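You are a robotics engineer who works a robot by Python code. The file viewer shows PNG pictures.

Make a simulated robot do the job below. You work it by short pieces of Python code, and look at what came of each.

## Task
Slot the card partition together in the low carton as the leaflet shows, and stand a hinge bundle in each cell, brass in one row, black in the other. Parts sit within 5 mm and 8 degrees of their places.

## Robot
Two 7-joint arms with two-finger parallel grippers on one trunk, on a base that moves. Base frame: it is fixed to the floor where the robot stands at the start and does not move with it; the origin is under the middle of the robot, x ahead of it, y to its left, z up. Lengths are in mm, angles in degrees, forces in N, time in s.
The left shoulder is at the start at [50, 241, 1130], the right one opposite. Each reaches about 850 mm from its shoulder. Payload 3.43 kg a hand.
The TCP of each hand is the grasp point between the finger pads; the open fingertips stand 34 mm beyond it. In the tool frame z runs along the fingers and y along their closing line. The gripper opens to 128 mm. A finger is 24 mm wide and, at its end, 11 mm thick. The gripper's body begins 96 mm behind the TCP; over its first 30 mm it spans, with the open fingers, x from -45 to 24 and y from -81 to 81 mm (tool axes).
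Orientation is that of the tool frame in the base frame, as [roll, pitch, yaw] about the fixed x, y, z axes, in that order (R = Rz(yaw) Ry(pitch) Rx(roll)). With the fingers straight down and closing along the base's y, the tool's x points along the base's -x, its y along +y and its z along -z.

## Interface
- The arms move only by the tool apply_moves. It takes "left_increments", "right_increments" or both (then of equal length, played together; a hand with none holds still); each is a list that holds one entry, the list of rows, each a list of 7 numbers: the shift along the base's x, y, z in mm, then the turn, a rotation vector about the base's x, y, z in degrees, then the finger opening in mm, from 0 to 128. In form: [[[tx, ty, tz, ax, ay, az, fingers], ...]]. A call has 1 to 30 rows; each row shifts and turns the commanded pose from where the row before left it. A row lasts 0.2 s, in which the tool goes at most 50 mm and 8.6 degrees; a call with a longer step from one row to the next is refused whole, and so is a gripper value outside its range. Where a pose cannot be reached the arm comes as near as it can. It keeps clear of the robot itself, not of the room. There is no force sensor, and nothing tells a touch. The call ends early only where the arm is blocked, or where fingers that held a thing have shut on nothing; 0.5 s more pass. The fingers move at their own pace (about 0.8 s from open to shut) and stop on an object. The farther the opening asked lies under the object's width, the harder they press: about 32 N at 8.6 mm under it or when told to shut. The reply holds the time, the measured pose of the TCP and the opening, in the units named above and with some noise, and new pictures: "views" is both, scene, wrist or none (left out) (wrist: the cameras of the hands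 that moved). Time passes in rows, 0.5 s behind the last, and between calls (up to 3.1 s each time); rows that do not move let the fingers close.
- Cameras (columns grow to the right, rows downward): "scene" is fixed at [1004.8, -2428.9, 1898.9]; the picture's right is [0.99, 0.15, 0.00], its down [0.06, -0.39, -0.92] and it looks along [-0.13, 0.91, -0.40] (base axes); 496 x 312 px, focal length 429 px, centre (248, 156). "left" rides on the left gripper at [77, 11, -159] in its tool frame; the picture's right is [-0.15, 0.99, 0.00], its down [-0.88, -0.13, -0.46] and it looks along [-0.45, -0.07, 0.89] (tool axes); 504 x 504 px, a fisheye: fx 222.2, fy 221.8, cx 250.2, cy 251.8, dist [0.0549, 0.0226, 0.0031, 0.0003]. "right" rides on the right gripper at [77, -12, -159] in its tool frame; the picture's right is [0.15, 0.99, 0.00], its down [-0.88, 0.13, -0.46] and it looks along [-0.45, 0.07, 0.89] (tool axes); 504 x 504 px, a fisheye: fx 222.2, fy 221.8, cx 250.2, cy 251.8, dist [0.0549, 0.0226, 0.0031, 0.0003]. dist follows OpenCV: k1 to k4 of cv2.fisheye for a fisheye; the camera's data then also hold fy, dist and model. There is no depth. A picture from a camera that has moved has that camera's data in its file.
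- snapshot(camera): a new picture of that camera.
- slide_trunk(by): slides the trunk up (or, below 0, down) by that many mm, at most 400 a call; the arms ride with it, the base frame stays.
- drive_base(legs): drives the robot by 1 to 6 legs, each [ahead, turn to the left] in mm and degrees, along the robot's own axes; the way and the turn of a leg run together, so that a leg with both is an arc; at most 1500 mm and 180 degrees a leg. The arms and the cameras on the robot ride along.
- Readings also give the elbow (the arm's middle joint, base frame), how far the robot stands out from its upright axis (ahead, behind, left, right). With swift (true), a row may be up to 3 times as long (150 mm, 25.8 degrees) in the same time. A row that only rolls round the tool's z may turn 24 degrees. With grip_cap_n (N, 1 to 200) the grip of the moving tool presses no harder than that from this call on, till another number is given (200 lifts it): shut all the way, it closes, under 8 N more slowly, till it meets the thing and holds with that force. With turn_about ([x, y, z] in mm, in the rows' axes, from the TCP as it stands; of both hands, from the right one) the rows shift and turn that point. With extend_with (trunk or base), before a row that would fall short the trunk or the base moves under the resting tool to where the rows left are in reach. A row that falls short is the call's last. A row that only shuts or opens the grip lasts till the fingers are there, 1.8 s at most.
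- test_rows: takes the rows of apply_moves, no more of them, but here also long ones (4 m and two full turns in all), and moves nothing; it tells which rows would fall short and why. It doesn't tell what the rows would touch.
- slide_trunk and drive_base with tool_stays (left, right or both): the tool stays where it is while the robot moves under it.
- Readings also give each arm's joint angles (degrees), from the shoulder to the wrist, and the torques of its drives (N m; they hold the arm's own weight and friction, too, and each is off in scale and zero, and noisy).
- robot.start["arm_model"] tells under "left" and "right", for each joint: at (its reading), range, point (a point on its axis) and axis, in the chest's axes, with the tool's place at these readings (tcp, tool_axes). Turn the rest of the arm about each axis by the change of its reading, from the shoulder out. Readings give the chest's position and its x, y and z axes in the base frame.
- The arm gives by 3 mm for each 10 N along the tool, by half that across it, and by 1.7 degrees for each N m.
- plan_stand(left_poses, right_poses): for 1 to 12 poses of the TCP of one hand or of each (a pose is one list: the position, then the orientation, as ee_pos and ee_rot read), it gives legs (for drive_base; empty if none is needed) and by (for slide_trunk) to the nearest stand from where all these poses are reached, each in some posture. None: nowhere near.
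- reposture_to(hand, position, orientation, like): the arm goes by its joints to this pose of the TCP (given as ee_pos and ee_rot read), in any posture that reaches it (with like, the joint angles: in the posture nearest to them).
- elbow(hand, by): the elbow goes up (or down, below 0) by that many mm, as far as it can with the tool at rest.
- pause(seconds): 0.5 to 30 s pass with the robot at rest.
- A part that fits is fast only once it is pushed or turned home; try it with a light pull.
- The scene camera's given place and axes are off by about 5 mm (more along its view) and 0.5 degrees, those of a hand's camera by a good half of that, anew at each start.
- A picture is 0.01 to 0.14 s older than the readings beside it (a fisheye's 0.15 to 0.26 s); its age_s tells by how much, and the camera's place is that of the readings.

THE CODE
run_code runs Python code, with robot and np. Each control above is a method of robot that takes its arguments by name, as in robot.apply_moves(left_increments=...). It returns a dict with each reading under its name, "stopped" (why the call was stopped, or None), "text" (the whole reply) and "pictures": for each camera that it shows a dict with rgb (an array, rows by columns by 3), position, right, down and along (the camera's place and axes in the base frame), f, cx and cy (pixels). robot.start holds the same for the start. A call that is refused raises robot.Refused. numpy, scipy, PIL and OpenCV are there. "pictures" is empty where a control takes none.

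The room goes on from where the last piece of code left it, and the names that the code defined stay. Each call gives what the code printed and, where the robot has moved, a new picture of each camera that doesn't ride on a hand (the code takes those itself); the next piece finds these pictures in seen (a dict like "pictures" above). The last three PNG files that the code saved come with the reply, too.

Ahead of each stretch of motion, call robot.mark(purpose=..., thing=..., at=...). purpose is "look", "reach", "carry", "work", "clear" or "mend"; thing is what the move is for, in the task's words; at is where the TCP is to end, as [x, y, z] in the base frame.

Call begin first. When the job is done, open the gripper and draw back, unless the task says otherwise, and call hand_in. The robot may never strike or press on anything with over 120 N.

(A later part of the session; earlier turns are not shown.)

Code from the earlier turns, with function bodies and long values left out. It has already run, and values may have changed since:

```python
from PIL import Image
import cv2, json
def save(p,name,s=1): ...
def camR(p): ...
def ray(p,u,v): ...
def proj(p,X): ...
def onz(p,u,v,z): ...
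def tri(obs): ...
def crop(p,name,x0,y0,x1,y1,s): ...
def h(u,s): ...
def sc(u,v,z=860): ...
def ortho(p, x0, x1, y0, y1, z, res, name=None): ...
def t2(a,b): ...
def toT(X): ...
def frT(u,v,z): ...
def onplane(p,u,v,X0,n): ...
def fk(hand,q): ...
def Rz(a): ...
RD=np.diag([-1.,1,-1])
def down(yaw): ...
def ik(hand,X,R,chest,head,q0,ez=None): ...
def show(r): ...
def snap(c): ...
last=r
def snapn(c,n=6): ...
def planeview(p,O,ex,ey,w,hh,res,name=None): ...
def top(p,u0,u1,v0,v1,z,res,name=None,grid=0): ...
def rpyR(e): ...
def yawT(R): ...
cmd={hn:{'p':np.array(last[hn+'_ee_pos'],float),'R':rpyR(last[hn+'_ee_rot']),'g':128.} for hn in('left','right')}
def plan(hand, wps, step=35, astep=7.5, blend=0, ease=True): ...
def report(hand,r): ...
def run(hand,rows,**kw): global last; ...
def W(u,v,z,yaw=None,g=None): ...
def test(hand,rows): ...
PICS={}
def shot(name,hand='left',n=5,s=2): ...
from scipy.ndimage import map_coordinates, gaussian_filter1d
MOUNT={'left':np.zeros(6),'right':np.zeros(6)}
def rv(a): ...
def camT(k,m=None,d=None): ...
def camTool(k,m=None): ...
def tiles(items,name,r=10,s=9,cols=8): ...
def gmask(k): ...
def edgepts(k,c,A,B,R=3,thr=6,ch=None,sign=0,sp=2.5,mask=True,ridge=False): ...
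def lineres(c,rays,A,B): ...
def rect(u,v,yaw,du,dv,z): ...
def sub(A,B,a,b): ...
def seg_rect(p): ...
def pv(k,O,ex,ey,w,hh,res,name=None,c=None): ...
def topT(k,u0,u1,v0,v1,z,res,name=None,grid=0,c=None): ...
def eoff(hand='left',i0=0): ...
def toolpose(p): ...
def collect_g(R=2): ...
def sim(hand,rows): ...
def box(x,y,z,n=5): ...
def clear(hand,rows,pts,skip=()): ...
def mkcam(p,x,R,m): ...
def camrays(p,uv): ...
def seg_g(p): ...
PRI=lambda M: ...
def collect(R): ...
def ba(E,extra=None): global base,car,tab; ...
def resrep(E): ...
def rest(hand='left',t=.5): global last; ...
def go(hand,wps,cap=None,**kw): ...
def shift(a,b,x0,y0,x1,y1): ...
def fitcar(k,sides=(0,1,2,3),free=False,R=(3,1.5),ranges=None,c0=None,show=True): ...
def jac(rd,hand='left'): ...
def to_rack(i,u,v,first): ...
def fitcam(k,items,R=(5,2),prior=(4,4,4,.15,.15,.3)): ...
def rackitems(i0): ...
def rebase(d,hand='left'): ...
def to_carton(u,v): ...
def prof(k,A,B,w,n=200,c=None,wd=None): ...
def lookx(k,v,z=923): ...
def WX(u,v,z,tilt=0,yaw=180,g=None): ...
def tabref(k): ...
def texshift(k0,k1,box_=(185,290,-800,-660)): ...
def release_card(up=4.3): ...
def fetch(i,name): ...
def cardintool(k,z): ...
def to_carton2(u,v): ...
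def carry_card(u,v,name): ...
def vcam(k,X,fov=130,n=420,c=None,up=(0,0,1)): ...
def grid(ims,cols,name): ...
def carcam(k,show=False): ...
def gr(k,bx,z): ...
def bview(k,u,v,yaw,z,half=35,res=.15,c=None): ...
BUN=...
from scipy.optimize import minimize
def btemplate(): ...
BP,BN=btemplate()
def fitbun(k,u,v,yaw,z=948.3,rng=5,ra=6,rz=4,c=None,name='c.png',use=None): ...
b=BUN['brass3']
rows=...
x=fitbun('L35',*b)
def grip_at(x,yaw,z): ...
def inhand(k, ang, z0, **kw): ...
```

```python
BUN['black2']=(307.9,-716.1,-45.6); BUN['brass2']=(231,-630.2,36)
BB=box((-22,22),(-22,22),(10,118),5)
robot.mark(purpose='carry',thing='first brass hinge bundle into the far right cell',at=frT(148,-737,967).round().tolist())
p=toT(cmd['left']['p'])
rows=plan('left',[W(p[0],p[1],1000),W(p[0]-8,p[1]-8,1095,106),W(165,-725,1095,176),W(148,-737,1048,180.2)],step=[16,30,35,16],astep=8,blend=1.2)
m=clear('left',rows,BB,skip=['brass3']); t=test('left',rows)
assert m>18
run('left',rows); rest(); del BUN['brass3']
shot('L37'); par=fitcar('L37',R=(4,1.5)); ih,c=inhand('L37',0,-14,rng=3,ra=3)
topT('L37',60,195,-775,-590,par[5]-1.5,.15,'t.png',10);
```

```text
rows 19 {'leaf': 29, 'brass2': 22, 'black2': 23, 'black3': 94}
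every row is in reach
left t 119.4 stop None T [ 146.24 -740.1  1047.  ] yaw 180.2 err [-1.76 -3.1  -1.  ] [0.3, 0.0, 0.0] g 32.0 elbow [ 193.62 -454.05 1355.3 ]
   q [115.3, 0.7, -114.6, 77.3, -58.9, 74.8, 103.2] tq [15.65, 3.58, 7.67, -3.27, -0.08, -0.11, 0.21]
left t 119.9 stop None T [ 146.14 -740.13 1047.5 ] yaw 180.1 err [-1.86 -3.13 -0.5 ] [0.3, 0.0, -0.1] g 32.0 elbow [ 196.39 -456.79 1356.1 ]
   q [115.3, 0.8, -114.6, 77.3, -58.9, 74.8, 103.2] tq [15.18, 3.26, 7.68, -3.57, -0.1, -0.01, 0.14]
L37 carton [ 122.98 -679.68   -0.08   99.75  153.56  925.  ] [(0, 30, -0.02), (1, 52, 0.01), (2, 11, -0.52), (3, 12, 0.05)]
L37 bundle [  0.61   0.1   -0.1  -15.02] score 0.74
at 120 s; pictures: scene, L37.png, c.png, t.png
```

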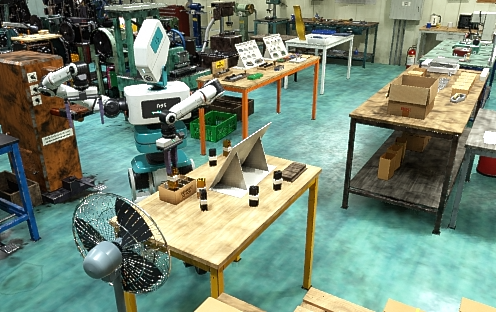

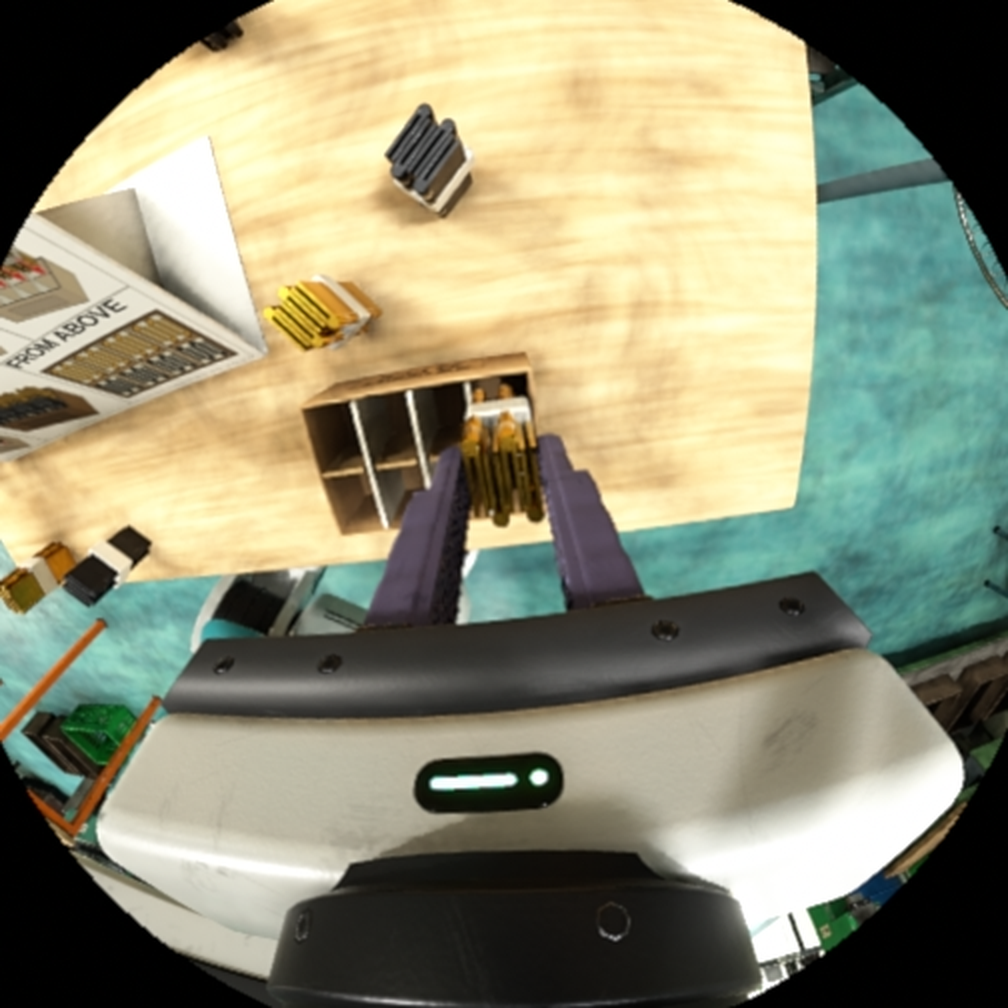

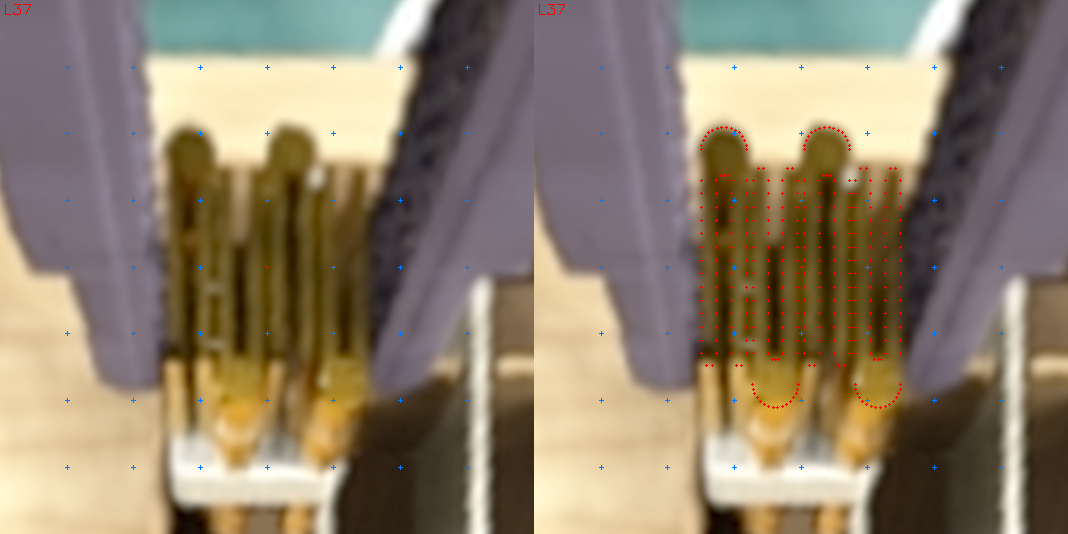

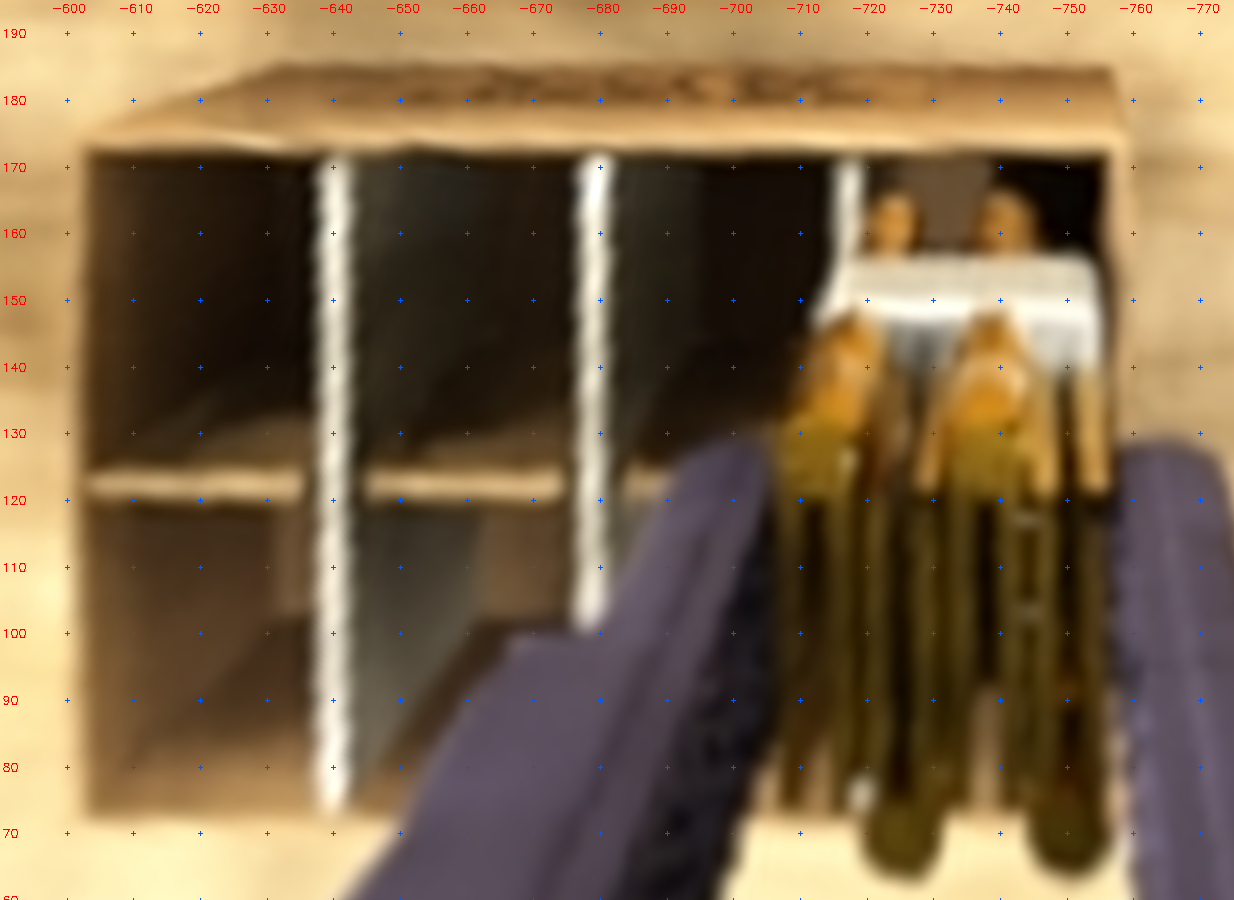

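```python
def force(tq0,rd=None):
    rd=rd or last; J=jac(rd)[:4,2]; d=np.array(rd['left_joint torques'])[:4]-np.array(tq0)[:4]; return float(-(J@d)/(J@J))
tq0=last['left_joint torques']
go('left',[W(149.,-737.7,1044),W(149.,-737.7,1029)],step=[3,3.5]); print('force',force(tq0))
```

```text
left t 121.5 stop None T [ 148.65 -742.23 1030.  ] yaw 180.2 err [-0.35 -4.53  1.  ] [0.4, -0.1, 0.0] g 32.0 elbow [ 199.62 -458.81 1344.  ]
   q [113.5, 0.4, -115.7, 77.2, -60.1, 73.0, 103.4] tq [14.98, 2.32, 7.59, -3.52, -0.16, -0.07, 0.14]
force 0.7918174799339658
at 122 s; pictures: scene
```

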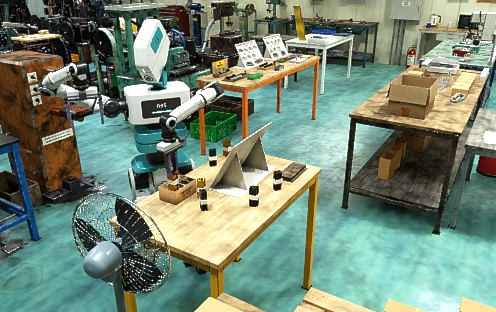

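```python
go('left',[W(149.,-737.7,990)],step=9); f=force(tq0); print('force',f)
if f<4:
    go('left',[W(149.,-737.7,973),W(149.,-737.7,965)],step=[9,4]); print('force',force(tq0))
rest(); shot('L38',s=0); par=fitcar('L38',R=(4,1.5)); topT('L38',60,195,-775,-590,par[5]-1.5,.15,'t.png',10); print(force(tq0))
```

```text
left t 123.2 stop None T [ 147.48 -742.29  989.7 ] yaw 180.1 err [-1.52 -4.59 -0.3 ] [0.4, -0.1, -0.1] g 32.0 elbow [ 199.22 -466.67 1325.2 ]
   q [109.9, -0.4, -118.1, 77.6, -62.7, 69.2, 104.4] tq [15.02, 2.5, 7.53, -3.49, -0.15, -0.09, 0.09]
force 0.7005332069170898
left t 124.6 stop None T [ 147.9 -740.7  967.7] yaw 180.2 err [-1.1 -3.   2.7] [0.3, -0.2, 0.0] g 32.0 elbow [ 201.76 -468.86 1315.  ]
   q [107.8, -0.8, -119.6, 77.7, -64.3, 66.9, 105.1] tq [11.93, 1.1, 5.97, -2.15, -0.09, -0.14, 0.12]
force 8.208866907709593
left t 125.1 stop None T [ 147.67 -740.69  967.7 ] yaw 180.1 err [-1.33 -2.99  2.7 ] [0.2, -0.3, -0.1] g 32.0 elbow [ 201.76 -468.86 1315.  ]
   q [107.8, -0.9, -119.6, 77.8, -64.4, 66.8, 105.2] tq [12.18, 1.83, 5.68, -1.61, -0.07, -0.21, 0.14]
L38 carton [ 123.16 -680.14    0.03   99.75  153.55  922.98] [(0, 37, 0.03), (1, 69, -0.01), (2, 3, 1.17), (3, 21, -0.14)]
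8.13063714267194
at 125 s; pictures: scene, t.png
```

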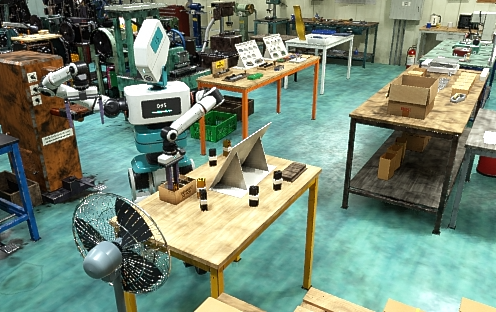

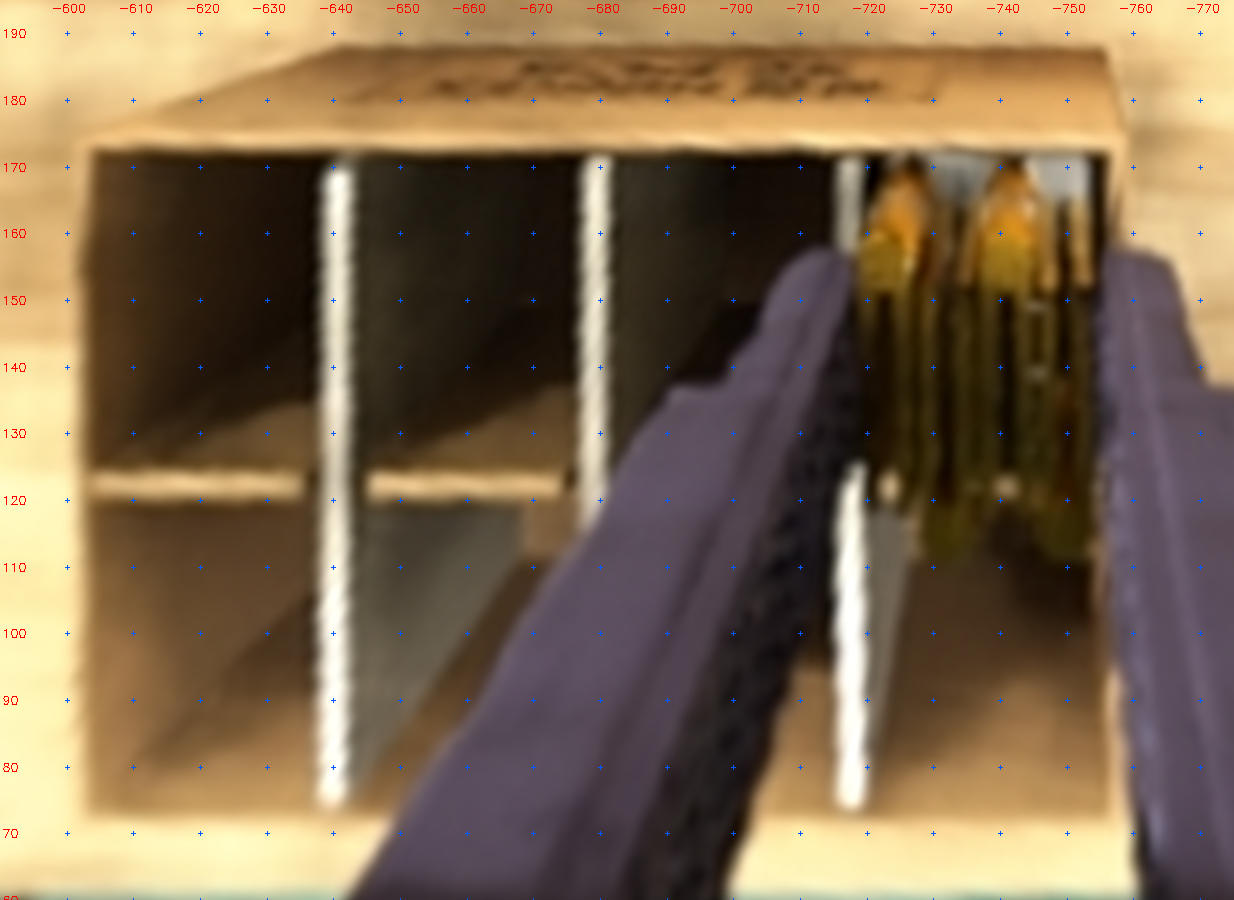

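```python
def release_bundle(g,name,up=38):
    p=toT(cmd['left']['p']); robot.mark(purpose='clear',thing=name,at=frT(p[0],p[1],p[2]+up).round().tolist())
    run('left',[[0,0,0,0,0,0,g],[0,0,0,0,0,0,g],[0,0,1,0,0,0,g],[0,0,(up-1)*.2,0,0,0,g],[0,0,(up-1)*.4,0,0,0,g],[0,0,(up-1)*.4,0,0,0,g]])
release_bundle(44,'first brass hinge bundle')
b=BUN['brass2']
rows=plan('left',[W(160,-722,1022,172,52),W(b[0]-3,b[1]-3,1022,128,66),W(b[0],b[1],1000,126,66),W(b[0],b[1],963,126,66)],step=[25,35,22,16],astep=8,blend=1)
m=clear('left',rows,np.zeros((1,3)),skip=['brass2']); t=test('left',rows)
assert m>18
robot.mark(purpose='reach',thing='second brass hinge bundle',at=frT(b[0],b[1],963).round().tolist())
run('left',rows); rest(); shot('L39'); x=fitbun('L39',*b)
```

```text
left t 127.2 stop None T [ 149.49 -740.36 1000.7 ] yaw 180.1 err [ 0.49 -2.66 -2.3 ] [0.1, -0.2, -0.1] g 43.6 elbow [ 197.82 -460.21 1334.7 ]
   q [111.0, 0.2, -117.2, 77.9, -62.4, 70.3, 104.3] tq [12.32, 1.45, 6.23, -2.54, -0.02, 0.08, 0.13]
rows 11 {'leaf': 25, 'black2': 68}
every row is in reach
left t 129.6 stop None T [ 231.16 -635.52  962.3 ] yaw 125.8 err [ 0.16 -5.32 -0.7 ] [0.06, -0.08, -0.2] g 65.9 elbow [ 263.77 -358.48 1303.4 ]
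   q [107.1, 23.2, -118.4, 94.6, -75.1, 68.1, 47.1] tq [12.43, -0.32, 6.7, -0.79, -0.18, -0.15, 0.19]
left t 130.1 stop None T [ 230.62 -635.53  962.5 ] yaw 125.8 err [-0.38 -5.33 -0.5 ] [0.06, -0.08, -0.2] g 65.9 elbow [ 264.24 -357.52 1308.1 ]
   q [107.1, 23.2, -118.4, 94.7, -75.1, 68.0, 47.2] tq [13.09, 0.58, 6.69, -1.13, -0.11, -0.05, 0.15]
L39 bundle [ 232.64 -629.13   35.86  951.48] score 0.84
at 130 s; pictures: scene, L39.png, c.png
```

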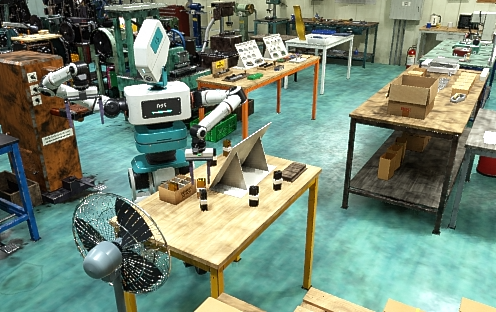

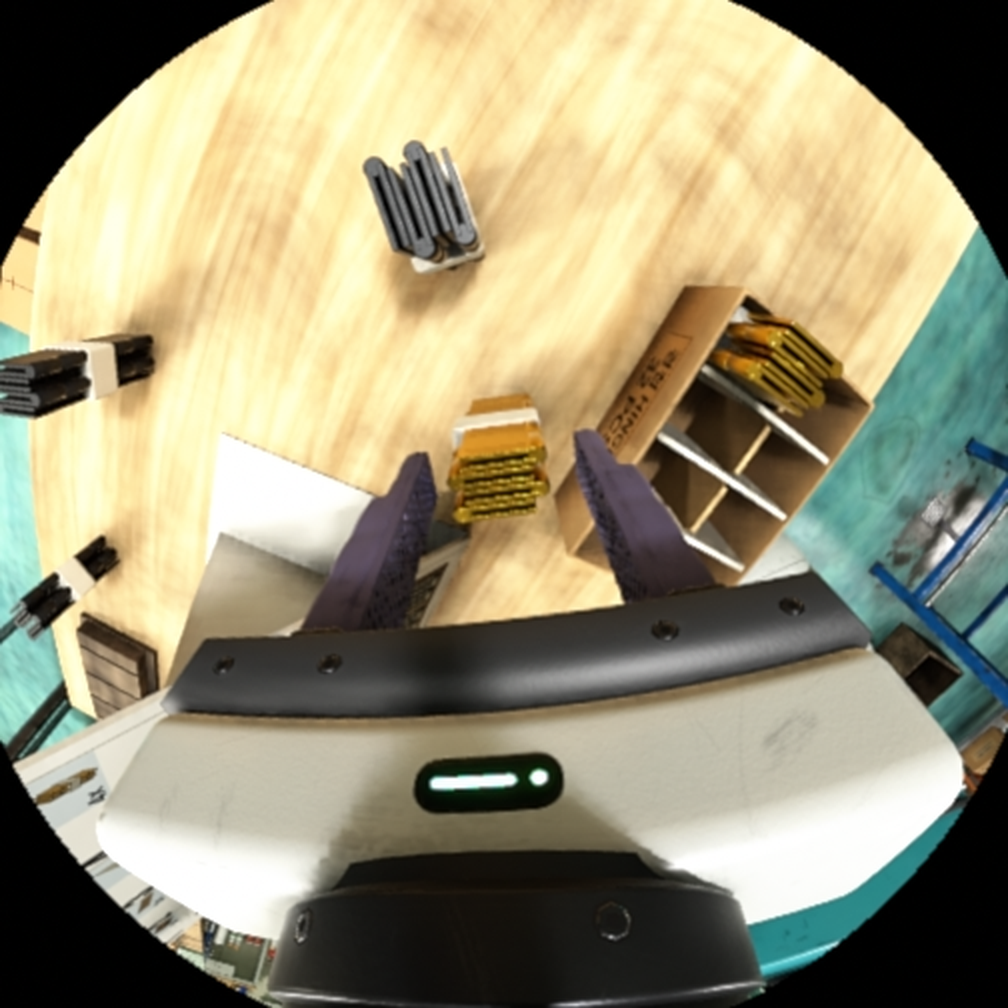

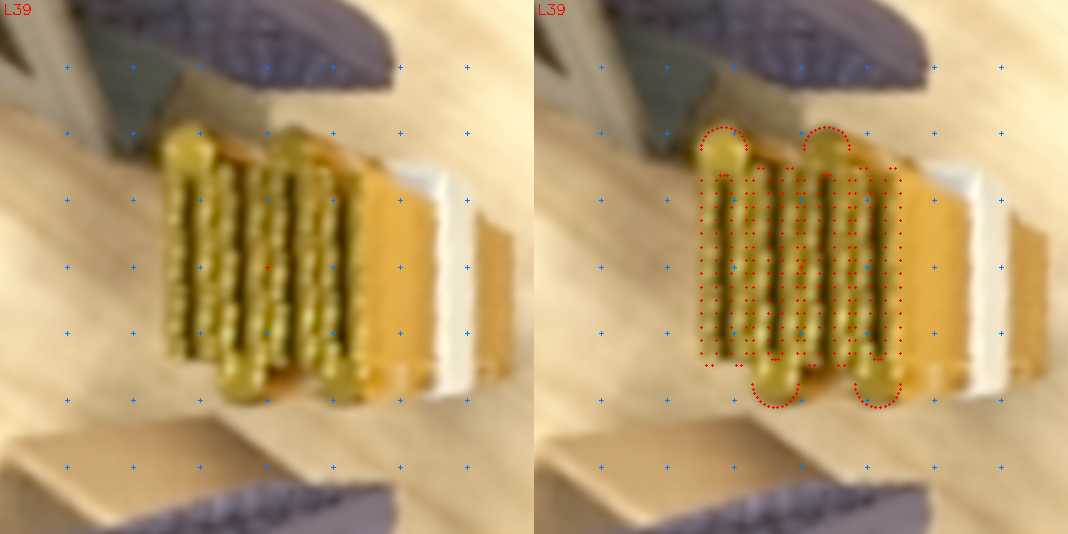

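```python
x=fitbun('L39',x[0],x[1],x[2],949.3,rng=2,ra=0,rz=0,name=None)
def grip_at(x,yaw,z):
    rows=plan('left',[W(x[0],x[1],z,yaw)],step=6); rows+=[[0]*7]*4
    run('left',rows)
grip_at(x,x[2]+90,964)
assert 40<last['left_gripper_width']<47
robot.mark(purpose='carry',thing='second brass hinge bundle into the far row',at=frT(148,-698.5,967).round().tolist())
p=toT(cmd['left']['p'])
rows=plan('left',[W(p[0],p[1],1000),W(p[0]-4,p[1]-3,1085,120),W(153,-690,1088,92),W(148,-698.3,1078,90),W(148,-698.3,1048,90)],step=[16,30,30,14,12],astep=8,blend=1)
m=clear('left',rows,BB,skip=['brass2']); t=test('left',rows)
assert m>18
run('left',rows); rest(); del BUN['brass2']
shot('L40'); par=fitcar('L40',R=(4,1.5)); ih,c=inhand('L40',90,-15,rng=3,ra=3)
topT('L40',60,195,-775,-590,par[5]-1.5,.15,'t.png',10);
```

```text
L39 bundle [ 232.2  -628.28   35.97  949.3 ] score 0.83
left t 131.6 stop None T [ 230.04 -632.85  963.4 ] yaw 125.8 err [-2.16 -4.57 -0.6 ] [0.04, -0.22, -0.17] g 43.8 elbow [ 267.08 -352.65 1307.  ]
   q [107.4, 23.7, -118.4, 95.1, -75.2, 68.1, 47.1] tq [12.49, 0.31, 6.63, -1.17, -0.11, -0.02, 0.16]
rows 14 {'leaf': 25, 'black2': 56}
every row is in reach
left t 135.0 stop None T [ 147.53 -701.73 1048.  ] yaw 90.1 err [-0.47 -3.43  0.  ] [-0.1, 0.2, 0.1] g 43.8 elbow [ 228.96 -415.96 1337.3 ]
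   q [111.2, 10.2, -106.7, 88.5, -68.3, 78.5, 19.7] tq [15.11, 2.15, 8.75, -2.63, -0.06, -0.06, 0.14]
left t 135.5 stop None T [ 147.66 -701.78 1048.3 ] yaw 90.2 err [-0.34 -3.48  0.3 ] [-0.1, 0.2, 0.2] g 43.8 elbow [ 228.85 -413.63 1337.4 ]
   q [111.2, 10.3, -106.7, 88.5, -68.3, 78.5, 19.7] tq [14.82, 2.26, 8.7, -2.42, -0.11, -0.07, 0.17]
L40 carton [ 123.08 -678.47   -0.7    99.75  153.56  925.98] [(0, 16, -0.15), (1, 30, 0.15), (2, 37, -0.01), (3, 21, 0.17)]
L40 bundle [ -1.22   0.06  90.03 -13.  ] score 1.02
at 135 s; pictures: scene, L40.png, c.png, t.png
```

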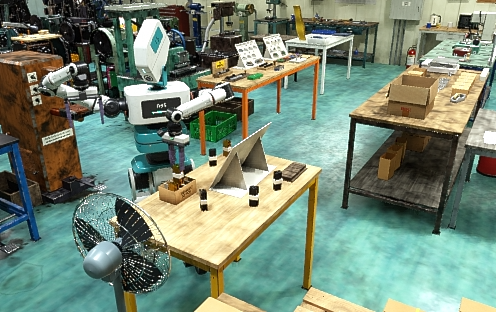

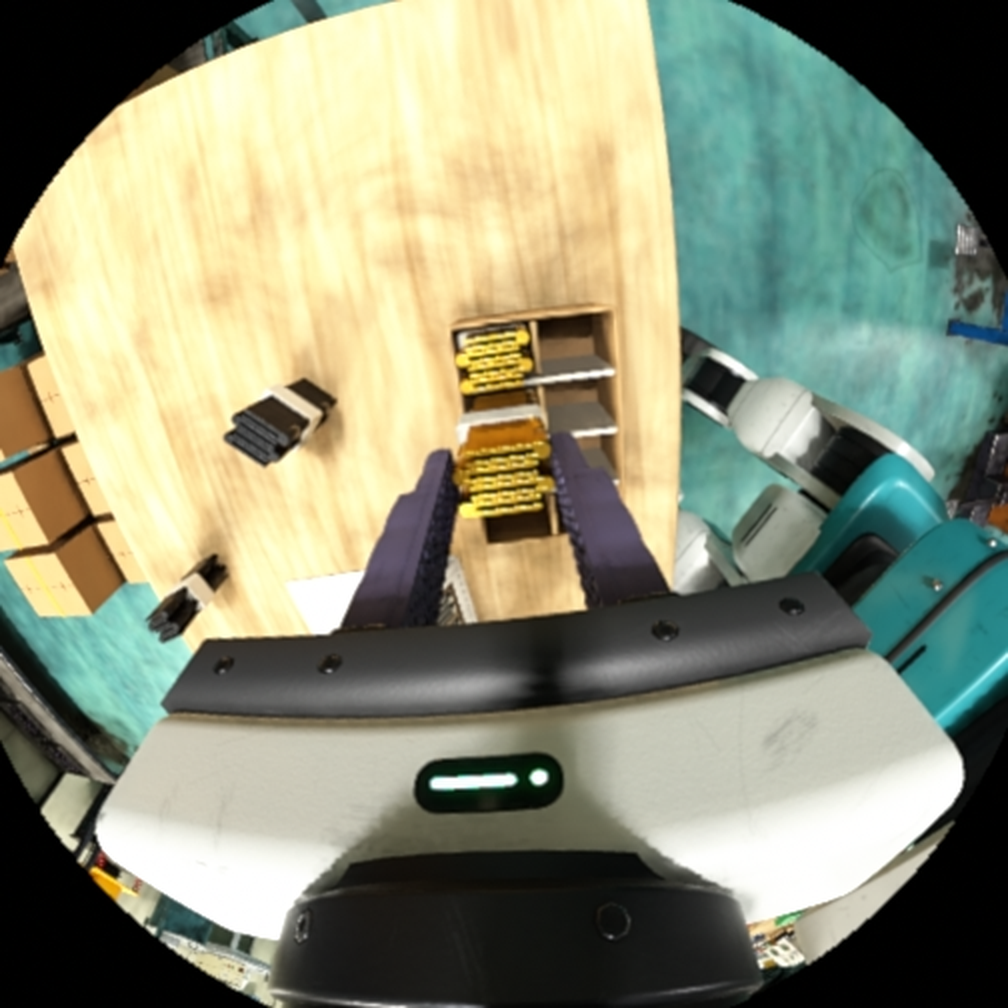

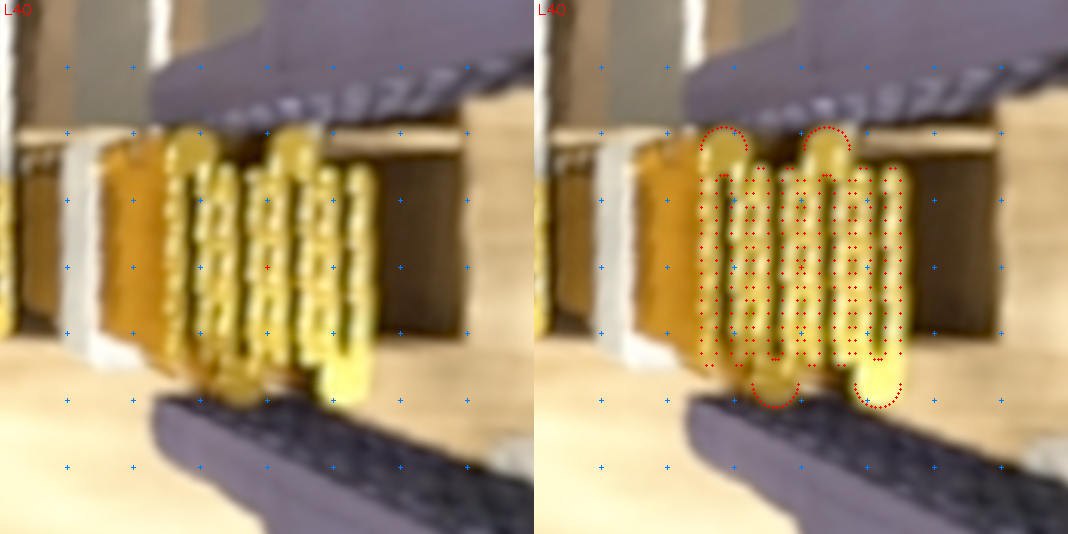

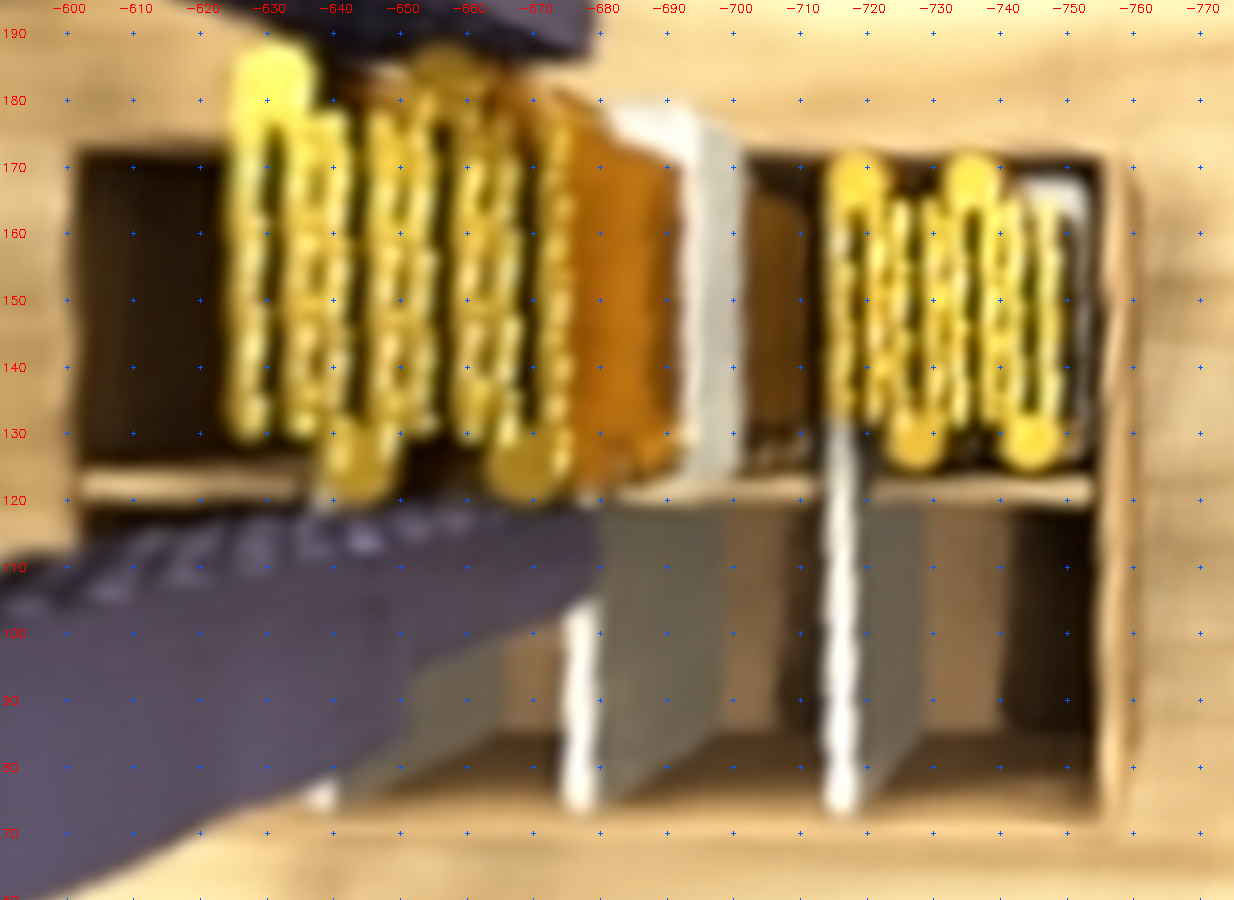

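```python
def insert(u,v,yaw,zrim,zend):
    # zrim: TCP height at which the bundle's foot is level with the rim
    tq0=last['left_joint torques']
    go('left',[W(u,v,zrim+5,yaw),W(u,v,zrim-10)],step=[3,3.5]); f=force(tq0); print('force',f)
    if f>3.5: print('BLOCKED'); return False
    go('left',[W(u,v,zend+8),W(u,v,zend)],step=[10,4]); f=force(tq0); print('force',f)
    return f
f=insert(147.9,-696.1,89.7,1039,966)
```

```text
left t 137.2 stop None T [ 146.11 -700.15 1026.7 ] yaw 89.6 err [-1.79 -4.05 -2.3 ] [0.3, -0.4, -0.1] g 43.8 elbow [ 232.46 -421.22 1326.7 ]
   q [109.6, 10.1, -108.0, 89.6, -70.2, 76.7, 20.3] tq [14.49, 1.99, 8.57, -1.98, -0.17, -0.11, 0.2]
force 0.9165055075643506
left t 139.2 stop None T [ 147.07 -699.86  966.8 ] yaw 89.7 err [-0.83 -3.76  0.8 ] [0.3, -0.4, -0.0] g 43.8 elbow [ 234.87 -428.02 1295.1 ]
   q [103.9, 9.0, -111.9, 89.5, -75.6, 71.4, 21.7] tq [11.27, 0.01, 6.98, -1.27, 0.02, -0.62, 0.13]
force 8.49657601465755
at 139 s; pictures: scene
```

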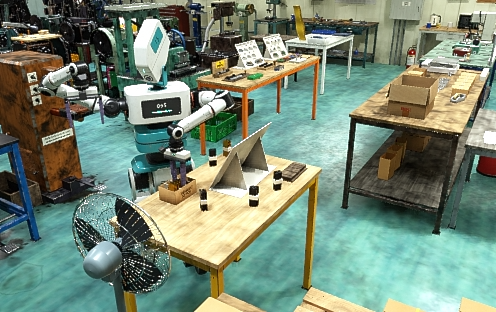

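```python
release_bundle(56,'second brass hinge bundle')
b=BUN['brass4']
rows=plan('left',[W(165,-660,1045,89,60),W(245,-400,1120,86,70),W(250,-220,1120,83,70),W(b[0]+3,b[1]-10,1070,80,70),W(b[0],b[1],1015,80,70)],step=[30,45,45,38,20],blend=1.5)
m=clear('left',rows,np.zeros((1,3)),skip=['brass4']); t=test('left',rows)
shot('L41',s=0); grid([vcam(k,[b[0],b[1],900]) for k in['L1','L2','L3','L4']],4,'t.png'); crop(PICS['L41'],'c.png',170,120,350,300,5)
```

```text
left t 141.3 stop None T [ 148.23 -700.02 1002.7 ] yaw 89.7 err [ 0.33 -3.92 -1.3 ] [-0.0, -0.1, 0.0] g 55.8 elbow [ 233.35 -424.64 1311.4 ]
   q [106.9, 10.1, -109.2, 90.0, -72.8, 74.6, 21.0] tq [12.91, 1.65, 7.04, -1.2, -0.03, 0.04, 0.13]
rows 21 {'leaf': 30, 'black2': 93}
every row is in reach
at 141 s; pictures: scene, t.png, c.png
```

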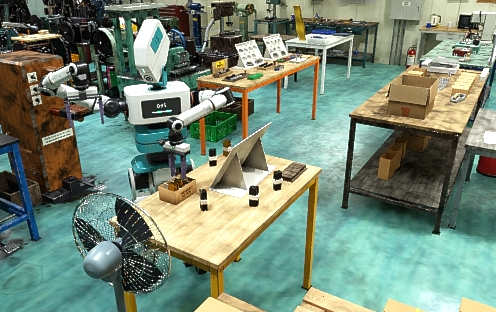

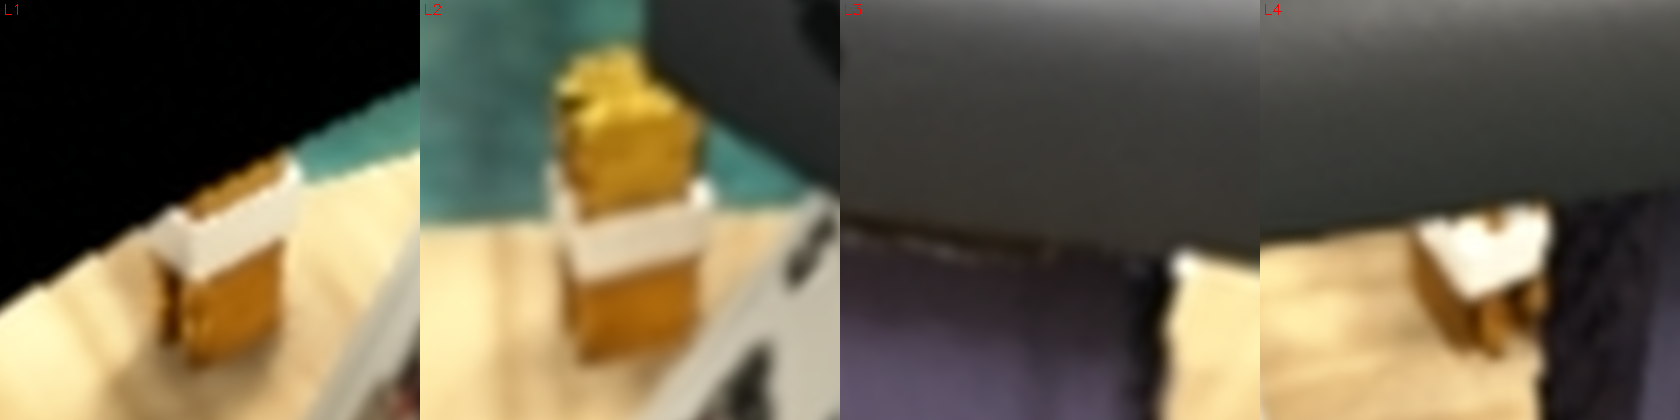

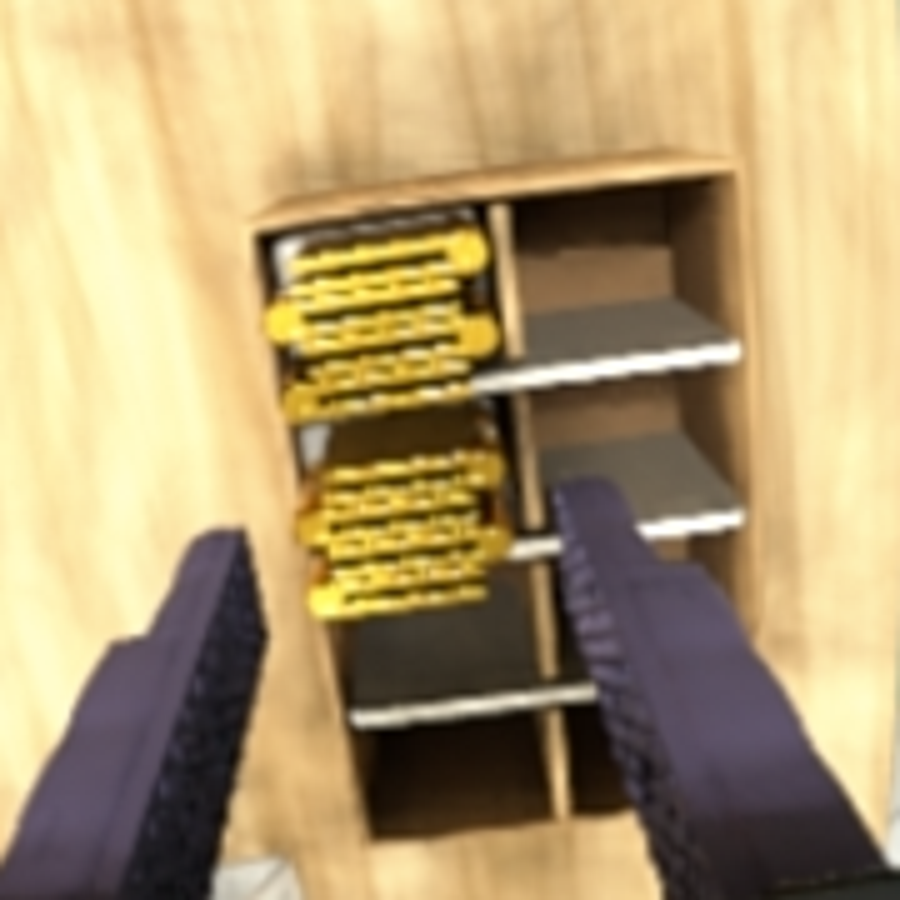

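```python
robot.mark(purpose='reach',thing='third brass hinge bundle',at=frT(b[0],b[1],963).round().tolist())
run('left',rows); rest(); shot('L42'); x=fitbun('L42',*b,rng=7,ra=12,rz=0)
```

```text
left t 146.5 stop None T [ 207.59  -56.25 1016.6 ] yaw 79.9 err [-1.41 -4.25  1.6 ] [-0.43, -0.13, -0.1] g 69.5 elbow [ -80.47   30.4  1250.5 ]
   q [86.1, 140.8, -84.6, 124.3, -85.6, 90.4, -79.8] tq [-4.52, 0.25, 6.29, 0.3, -0.17, 0.04, 0.21]
left t 147.0 stop None T [ 207.59  -56.25 1016.4 ] yaw 80.0 err [-1.41 -4.25  1.4 ] [-0.27, -0.36, 0.0] g 69.5 elbow [ -80.47   30.4  1250.5 ]
   q [86.1, 140.8, -84.6, 124.4, -85.7, 90.3, -79.8] tq [-4.7, 1.12, 6.56, -0.02, -0.07, -0.06, 0.15]
L42 bundle [206.3  -50.95   0.81 948.31] score 0.36
at 147 s; pictures: scene, L42.png, c.png
```

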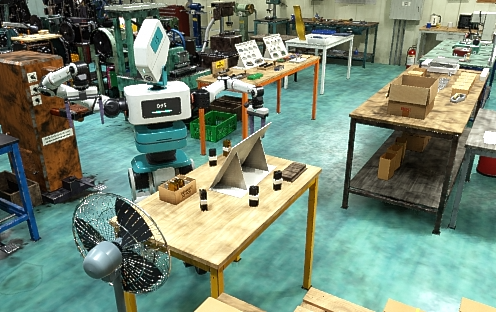

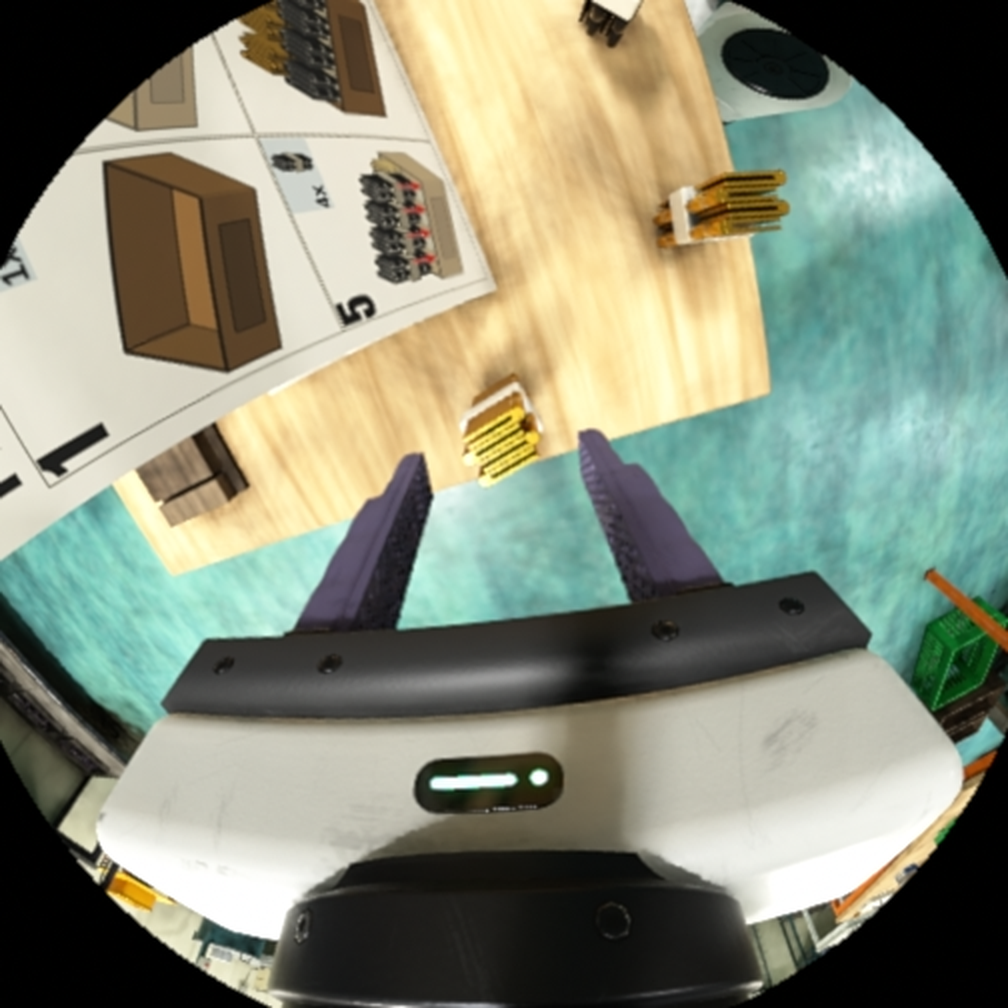

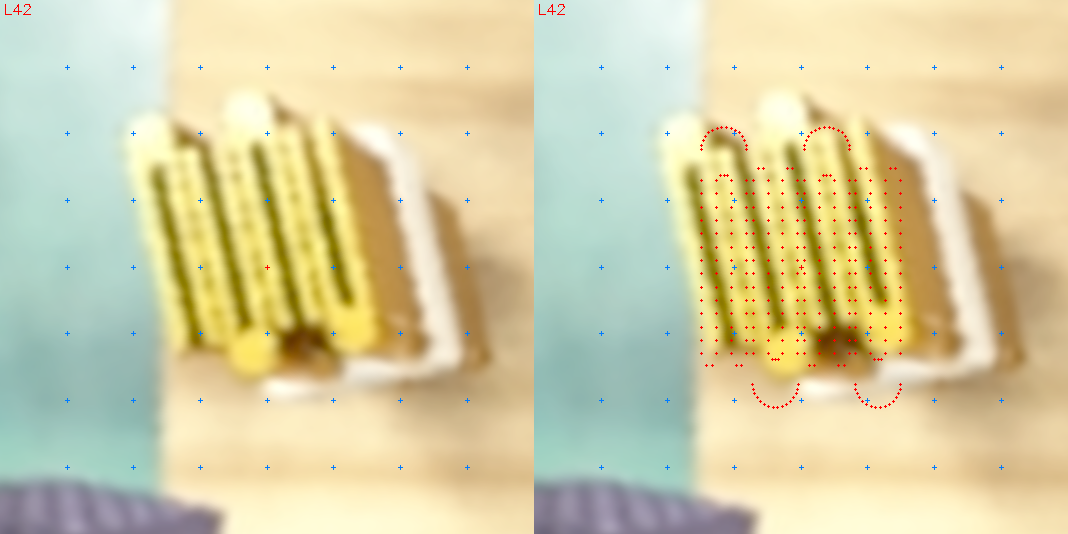

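```python
x=fitbun('L42',211,-48.5,14,rng=3,ra=3,rz=0,name=None); x1=fitbun('L42',47,-141,3,rng=5,ra=6,rz=0,name='t.png')
robot.mark(purpose='reach',thing='third brass hinge bundle',at=frT(x[0],x[1],963).round().tolist())
go('left',[W(x[0],x[1],990,x[2]+90,64),W(x[0],x[1],962)],step=[14,14],astep=8); rest(); shot('L43',s=0); x=fitbun('L43',*x[:3],rng=3,ra=3)
```

```text
L42 bundle [210.8  -48.58  14.22 948.3 ] score 0.82
L42 bundle [  50.26 -137.8    -5.37  948.3 ] score 0.67
left t 148.9 stop None T [209.82 -51.74 961.2 ] yaw 104.1 err [-0.98 -3.16 -0.8 ] [-0.29, -0.07, -0.12] g 64.0 elbow [ -76.36   34.07 1239.6 ]
   q [87.1, 139.7, -96.5, 123.2, -92.6, 81.7, -55.8] tq [-4.45, 1.05, 6.34, 0.88, -0.18, -0.15, 0.14]
left t 149.4 stop None T [209.69 -51.68 960.9 ] yaw 104.1 err [-1.11 -3.11 -1.1 ] [-0.27, -0.17, -0.12] g 64.0 elbow [ -76.36   34.07 1239.6 ]
   q [87.1, 139.8, -96.5, 123.2, -92.6, 81.6, -55.9] tq [-4.82, 0.97, 6.74, 0.7, -0.07, -0.05, 0.15]
L43 bundle [211.62 -50.6   14.97 952.92] score 0.97
at 149 s; pictures: scene, t.png, c.png
```

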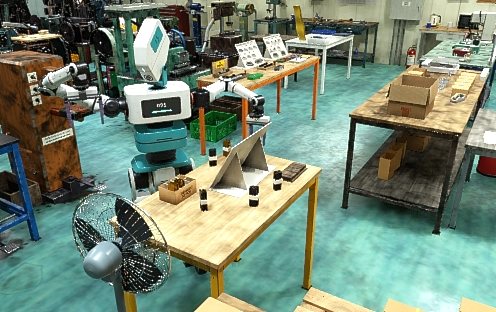

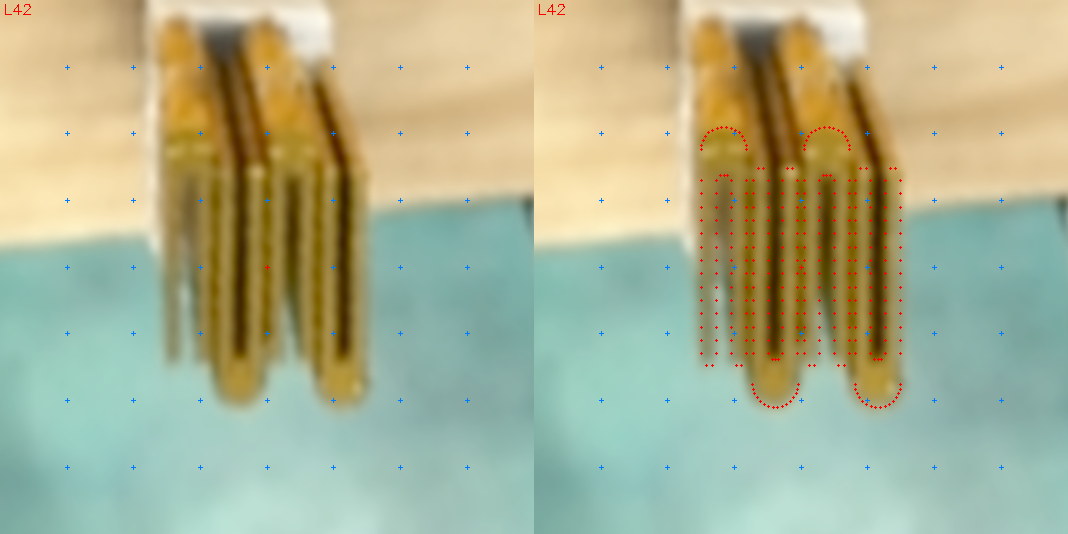

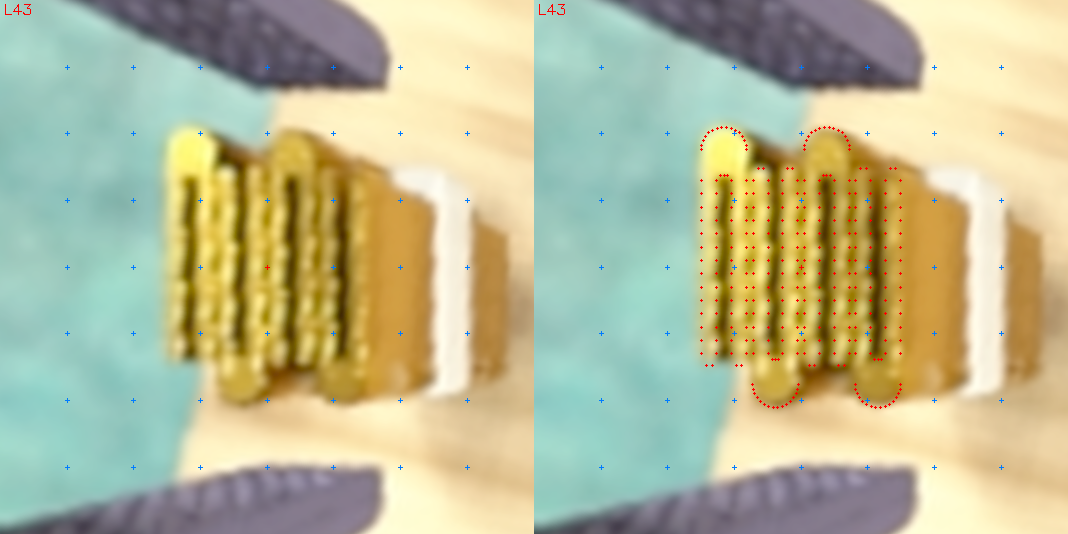

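```python
BUN['brass1']=(50.3,-137.8,-5.4)
x=fitbun('L43',x[0],x[1]+1.5,x[2],949.5,rng=1,ra=0,rz=0,name=None)
grip_at(x,x[2]+90,963.5)
assert 40<last['left_gripper_width']<47
robot.mark(purpose='carry',thing='third brass hinge bundle into the far row',at=frT(148,-657.5,967).round().tolist())
p=toT(cmd['left']['p'])
rows=plan('left',[W(p[0],p[1],1010),W(p[0]+3,p[1]-15,1120,102),W(232,-220,1180,96),W(228,-440,1175,92),W(155,-635,1100,89.7),W(148,-657,1078),W(148,-657,1048)],step=[18,32,42,42,42,18,12],astep=8,blend=1.2)
m=clear('left',rows,BB,skip=['brass4']); t=test('left',rows[:30])
assert m>22 and 'every row' in t['text']
run('left',rows); rest(); del BUN['brass4']
def lookb(k,ang=90,z0=-15):
    shot(k,s=0); par=fitcar(k,R=(4,1.5)); ih,c=inhand(k,ang,z0,rng=3,ra=3,rz=0)
    topT(k,60,195,-775,-590,par[5]-2,.15,'t.png',10); print('cam',camT(k)['position'],'tcp',camT(k)['x']); return par,ih
par,ih=lookb('L44')
```

```text
L43 bundle [211.4  -49.1   14.84 949.51] score 0.94
left t 150.8 stop None T [209.84 -52.81 963.8 ] yaw 104.5 err [-1.57 -3.71  0.3 ] [-0.1, -0.03, -0.34] g 43.9 elbow [ -76.77   32.71 1243.7 ]
   q [87.0, 139.6, -96.1, 123.2, -92.3, 81.9, -55.3] tq [-4.72, 0.75, 6.45, 0.65, -0.06, 0.05, 0.17]
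rows 26 {'leaf': 1}
left hand would fall short: row 20, 21, 22, 23, 24 (row 20: joint 1, 2 at its end (1 is at the shoulder); short by 11.0 mm and 0.0 degrees; another posture of the arm reaches the last pose; with extend_with the robot looks for a place from which the rows are in reach)
Traceback (most recent call last):
  File "code67", line 10, in <module>
    assert m>22 and 'every row' in t['text']
           ^^^^^^^^^^^^^^^^^^^^^^^^^^^^^^^^^
AssertionError
at 151 s; pictures: scene
```

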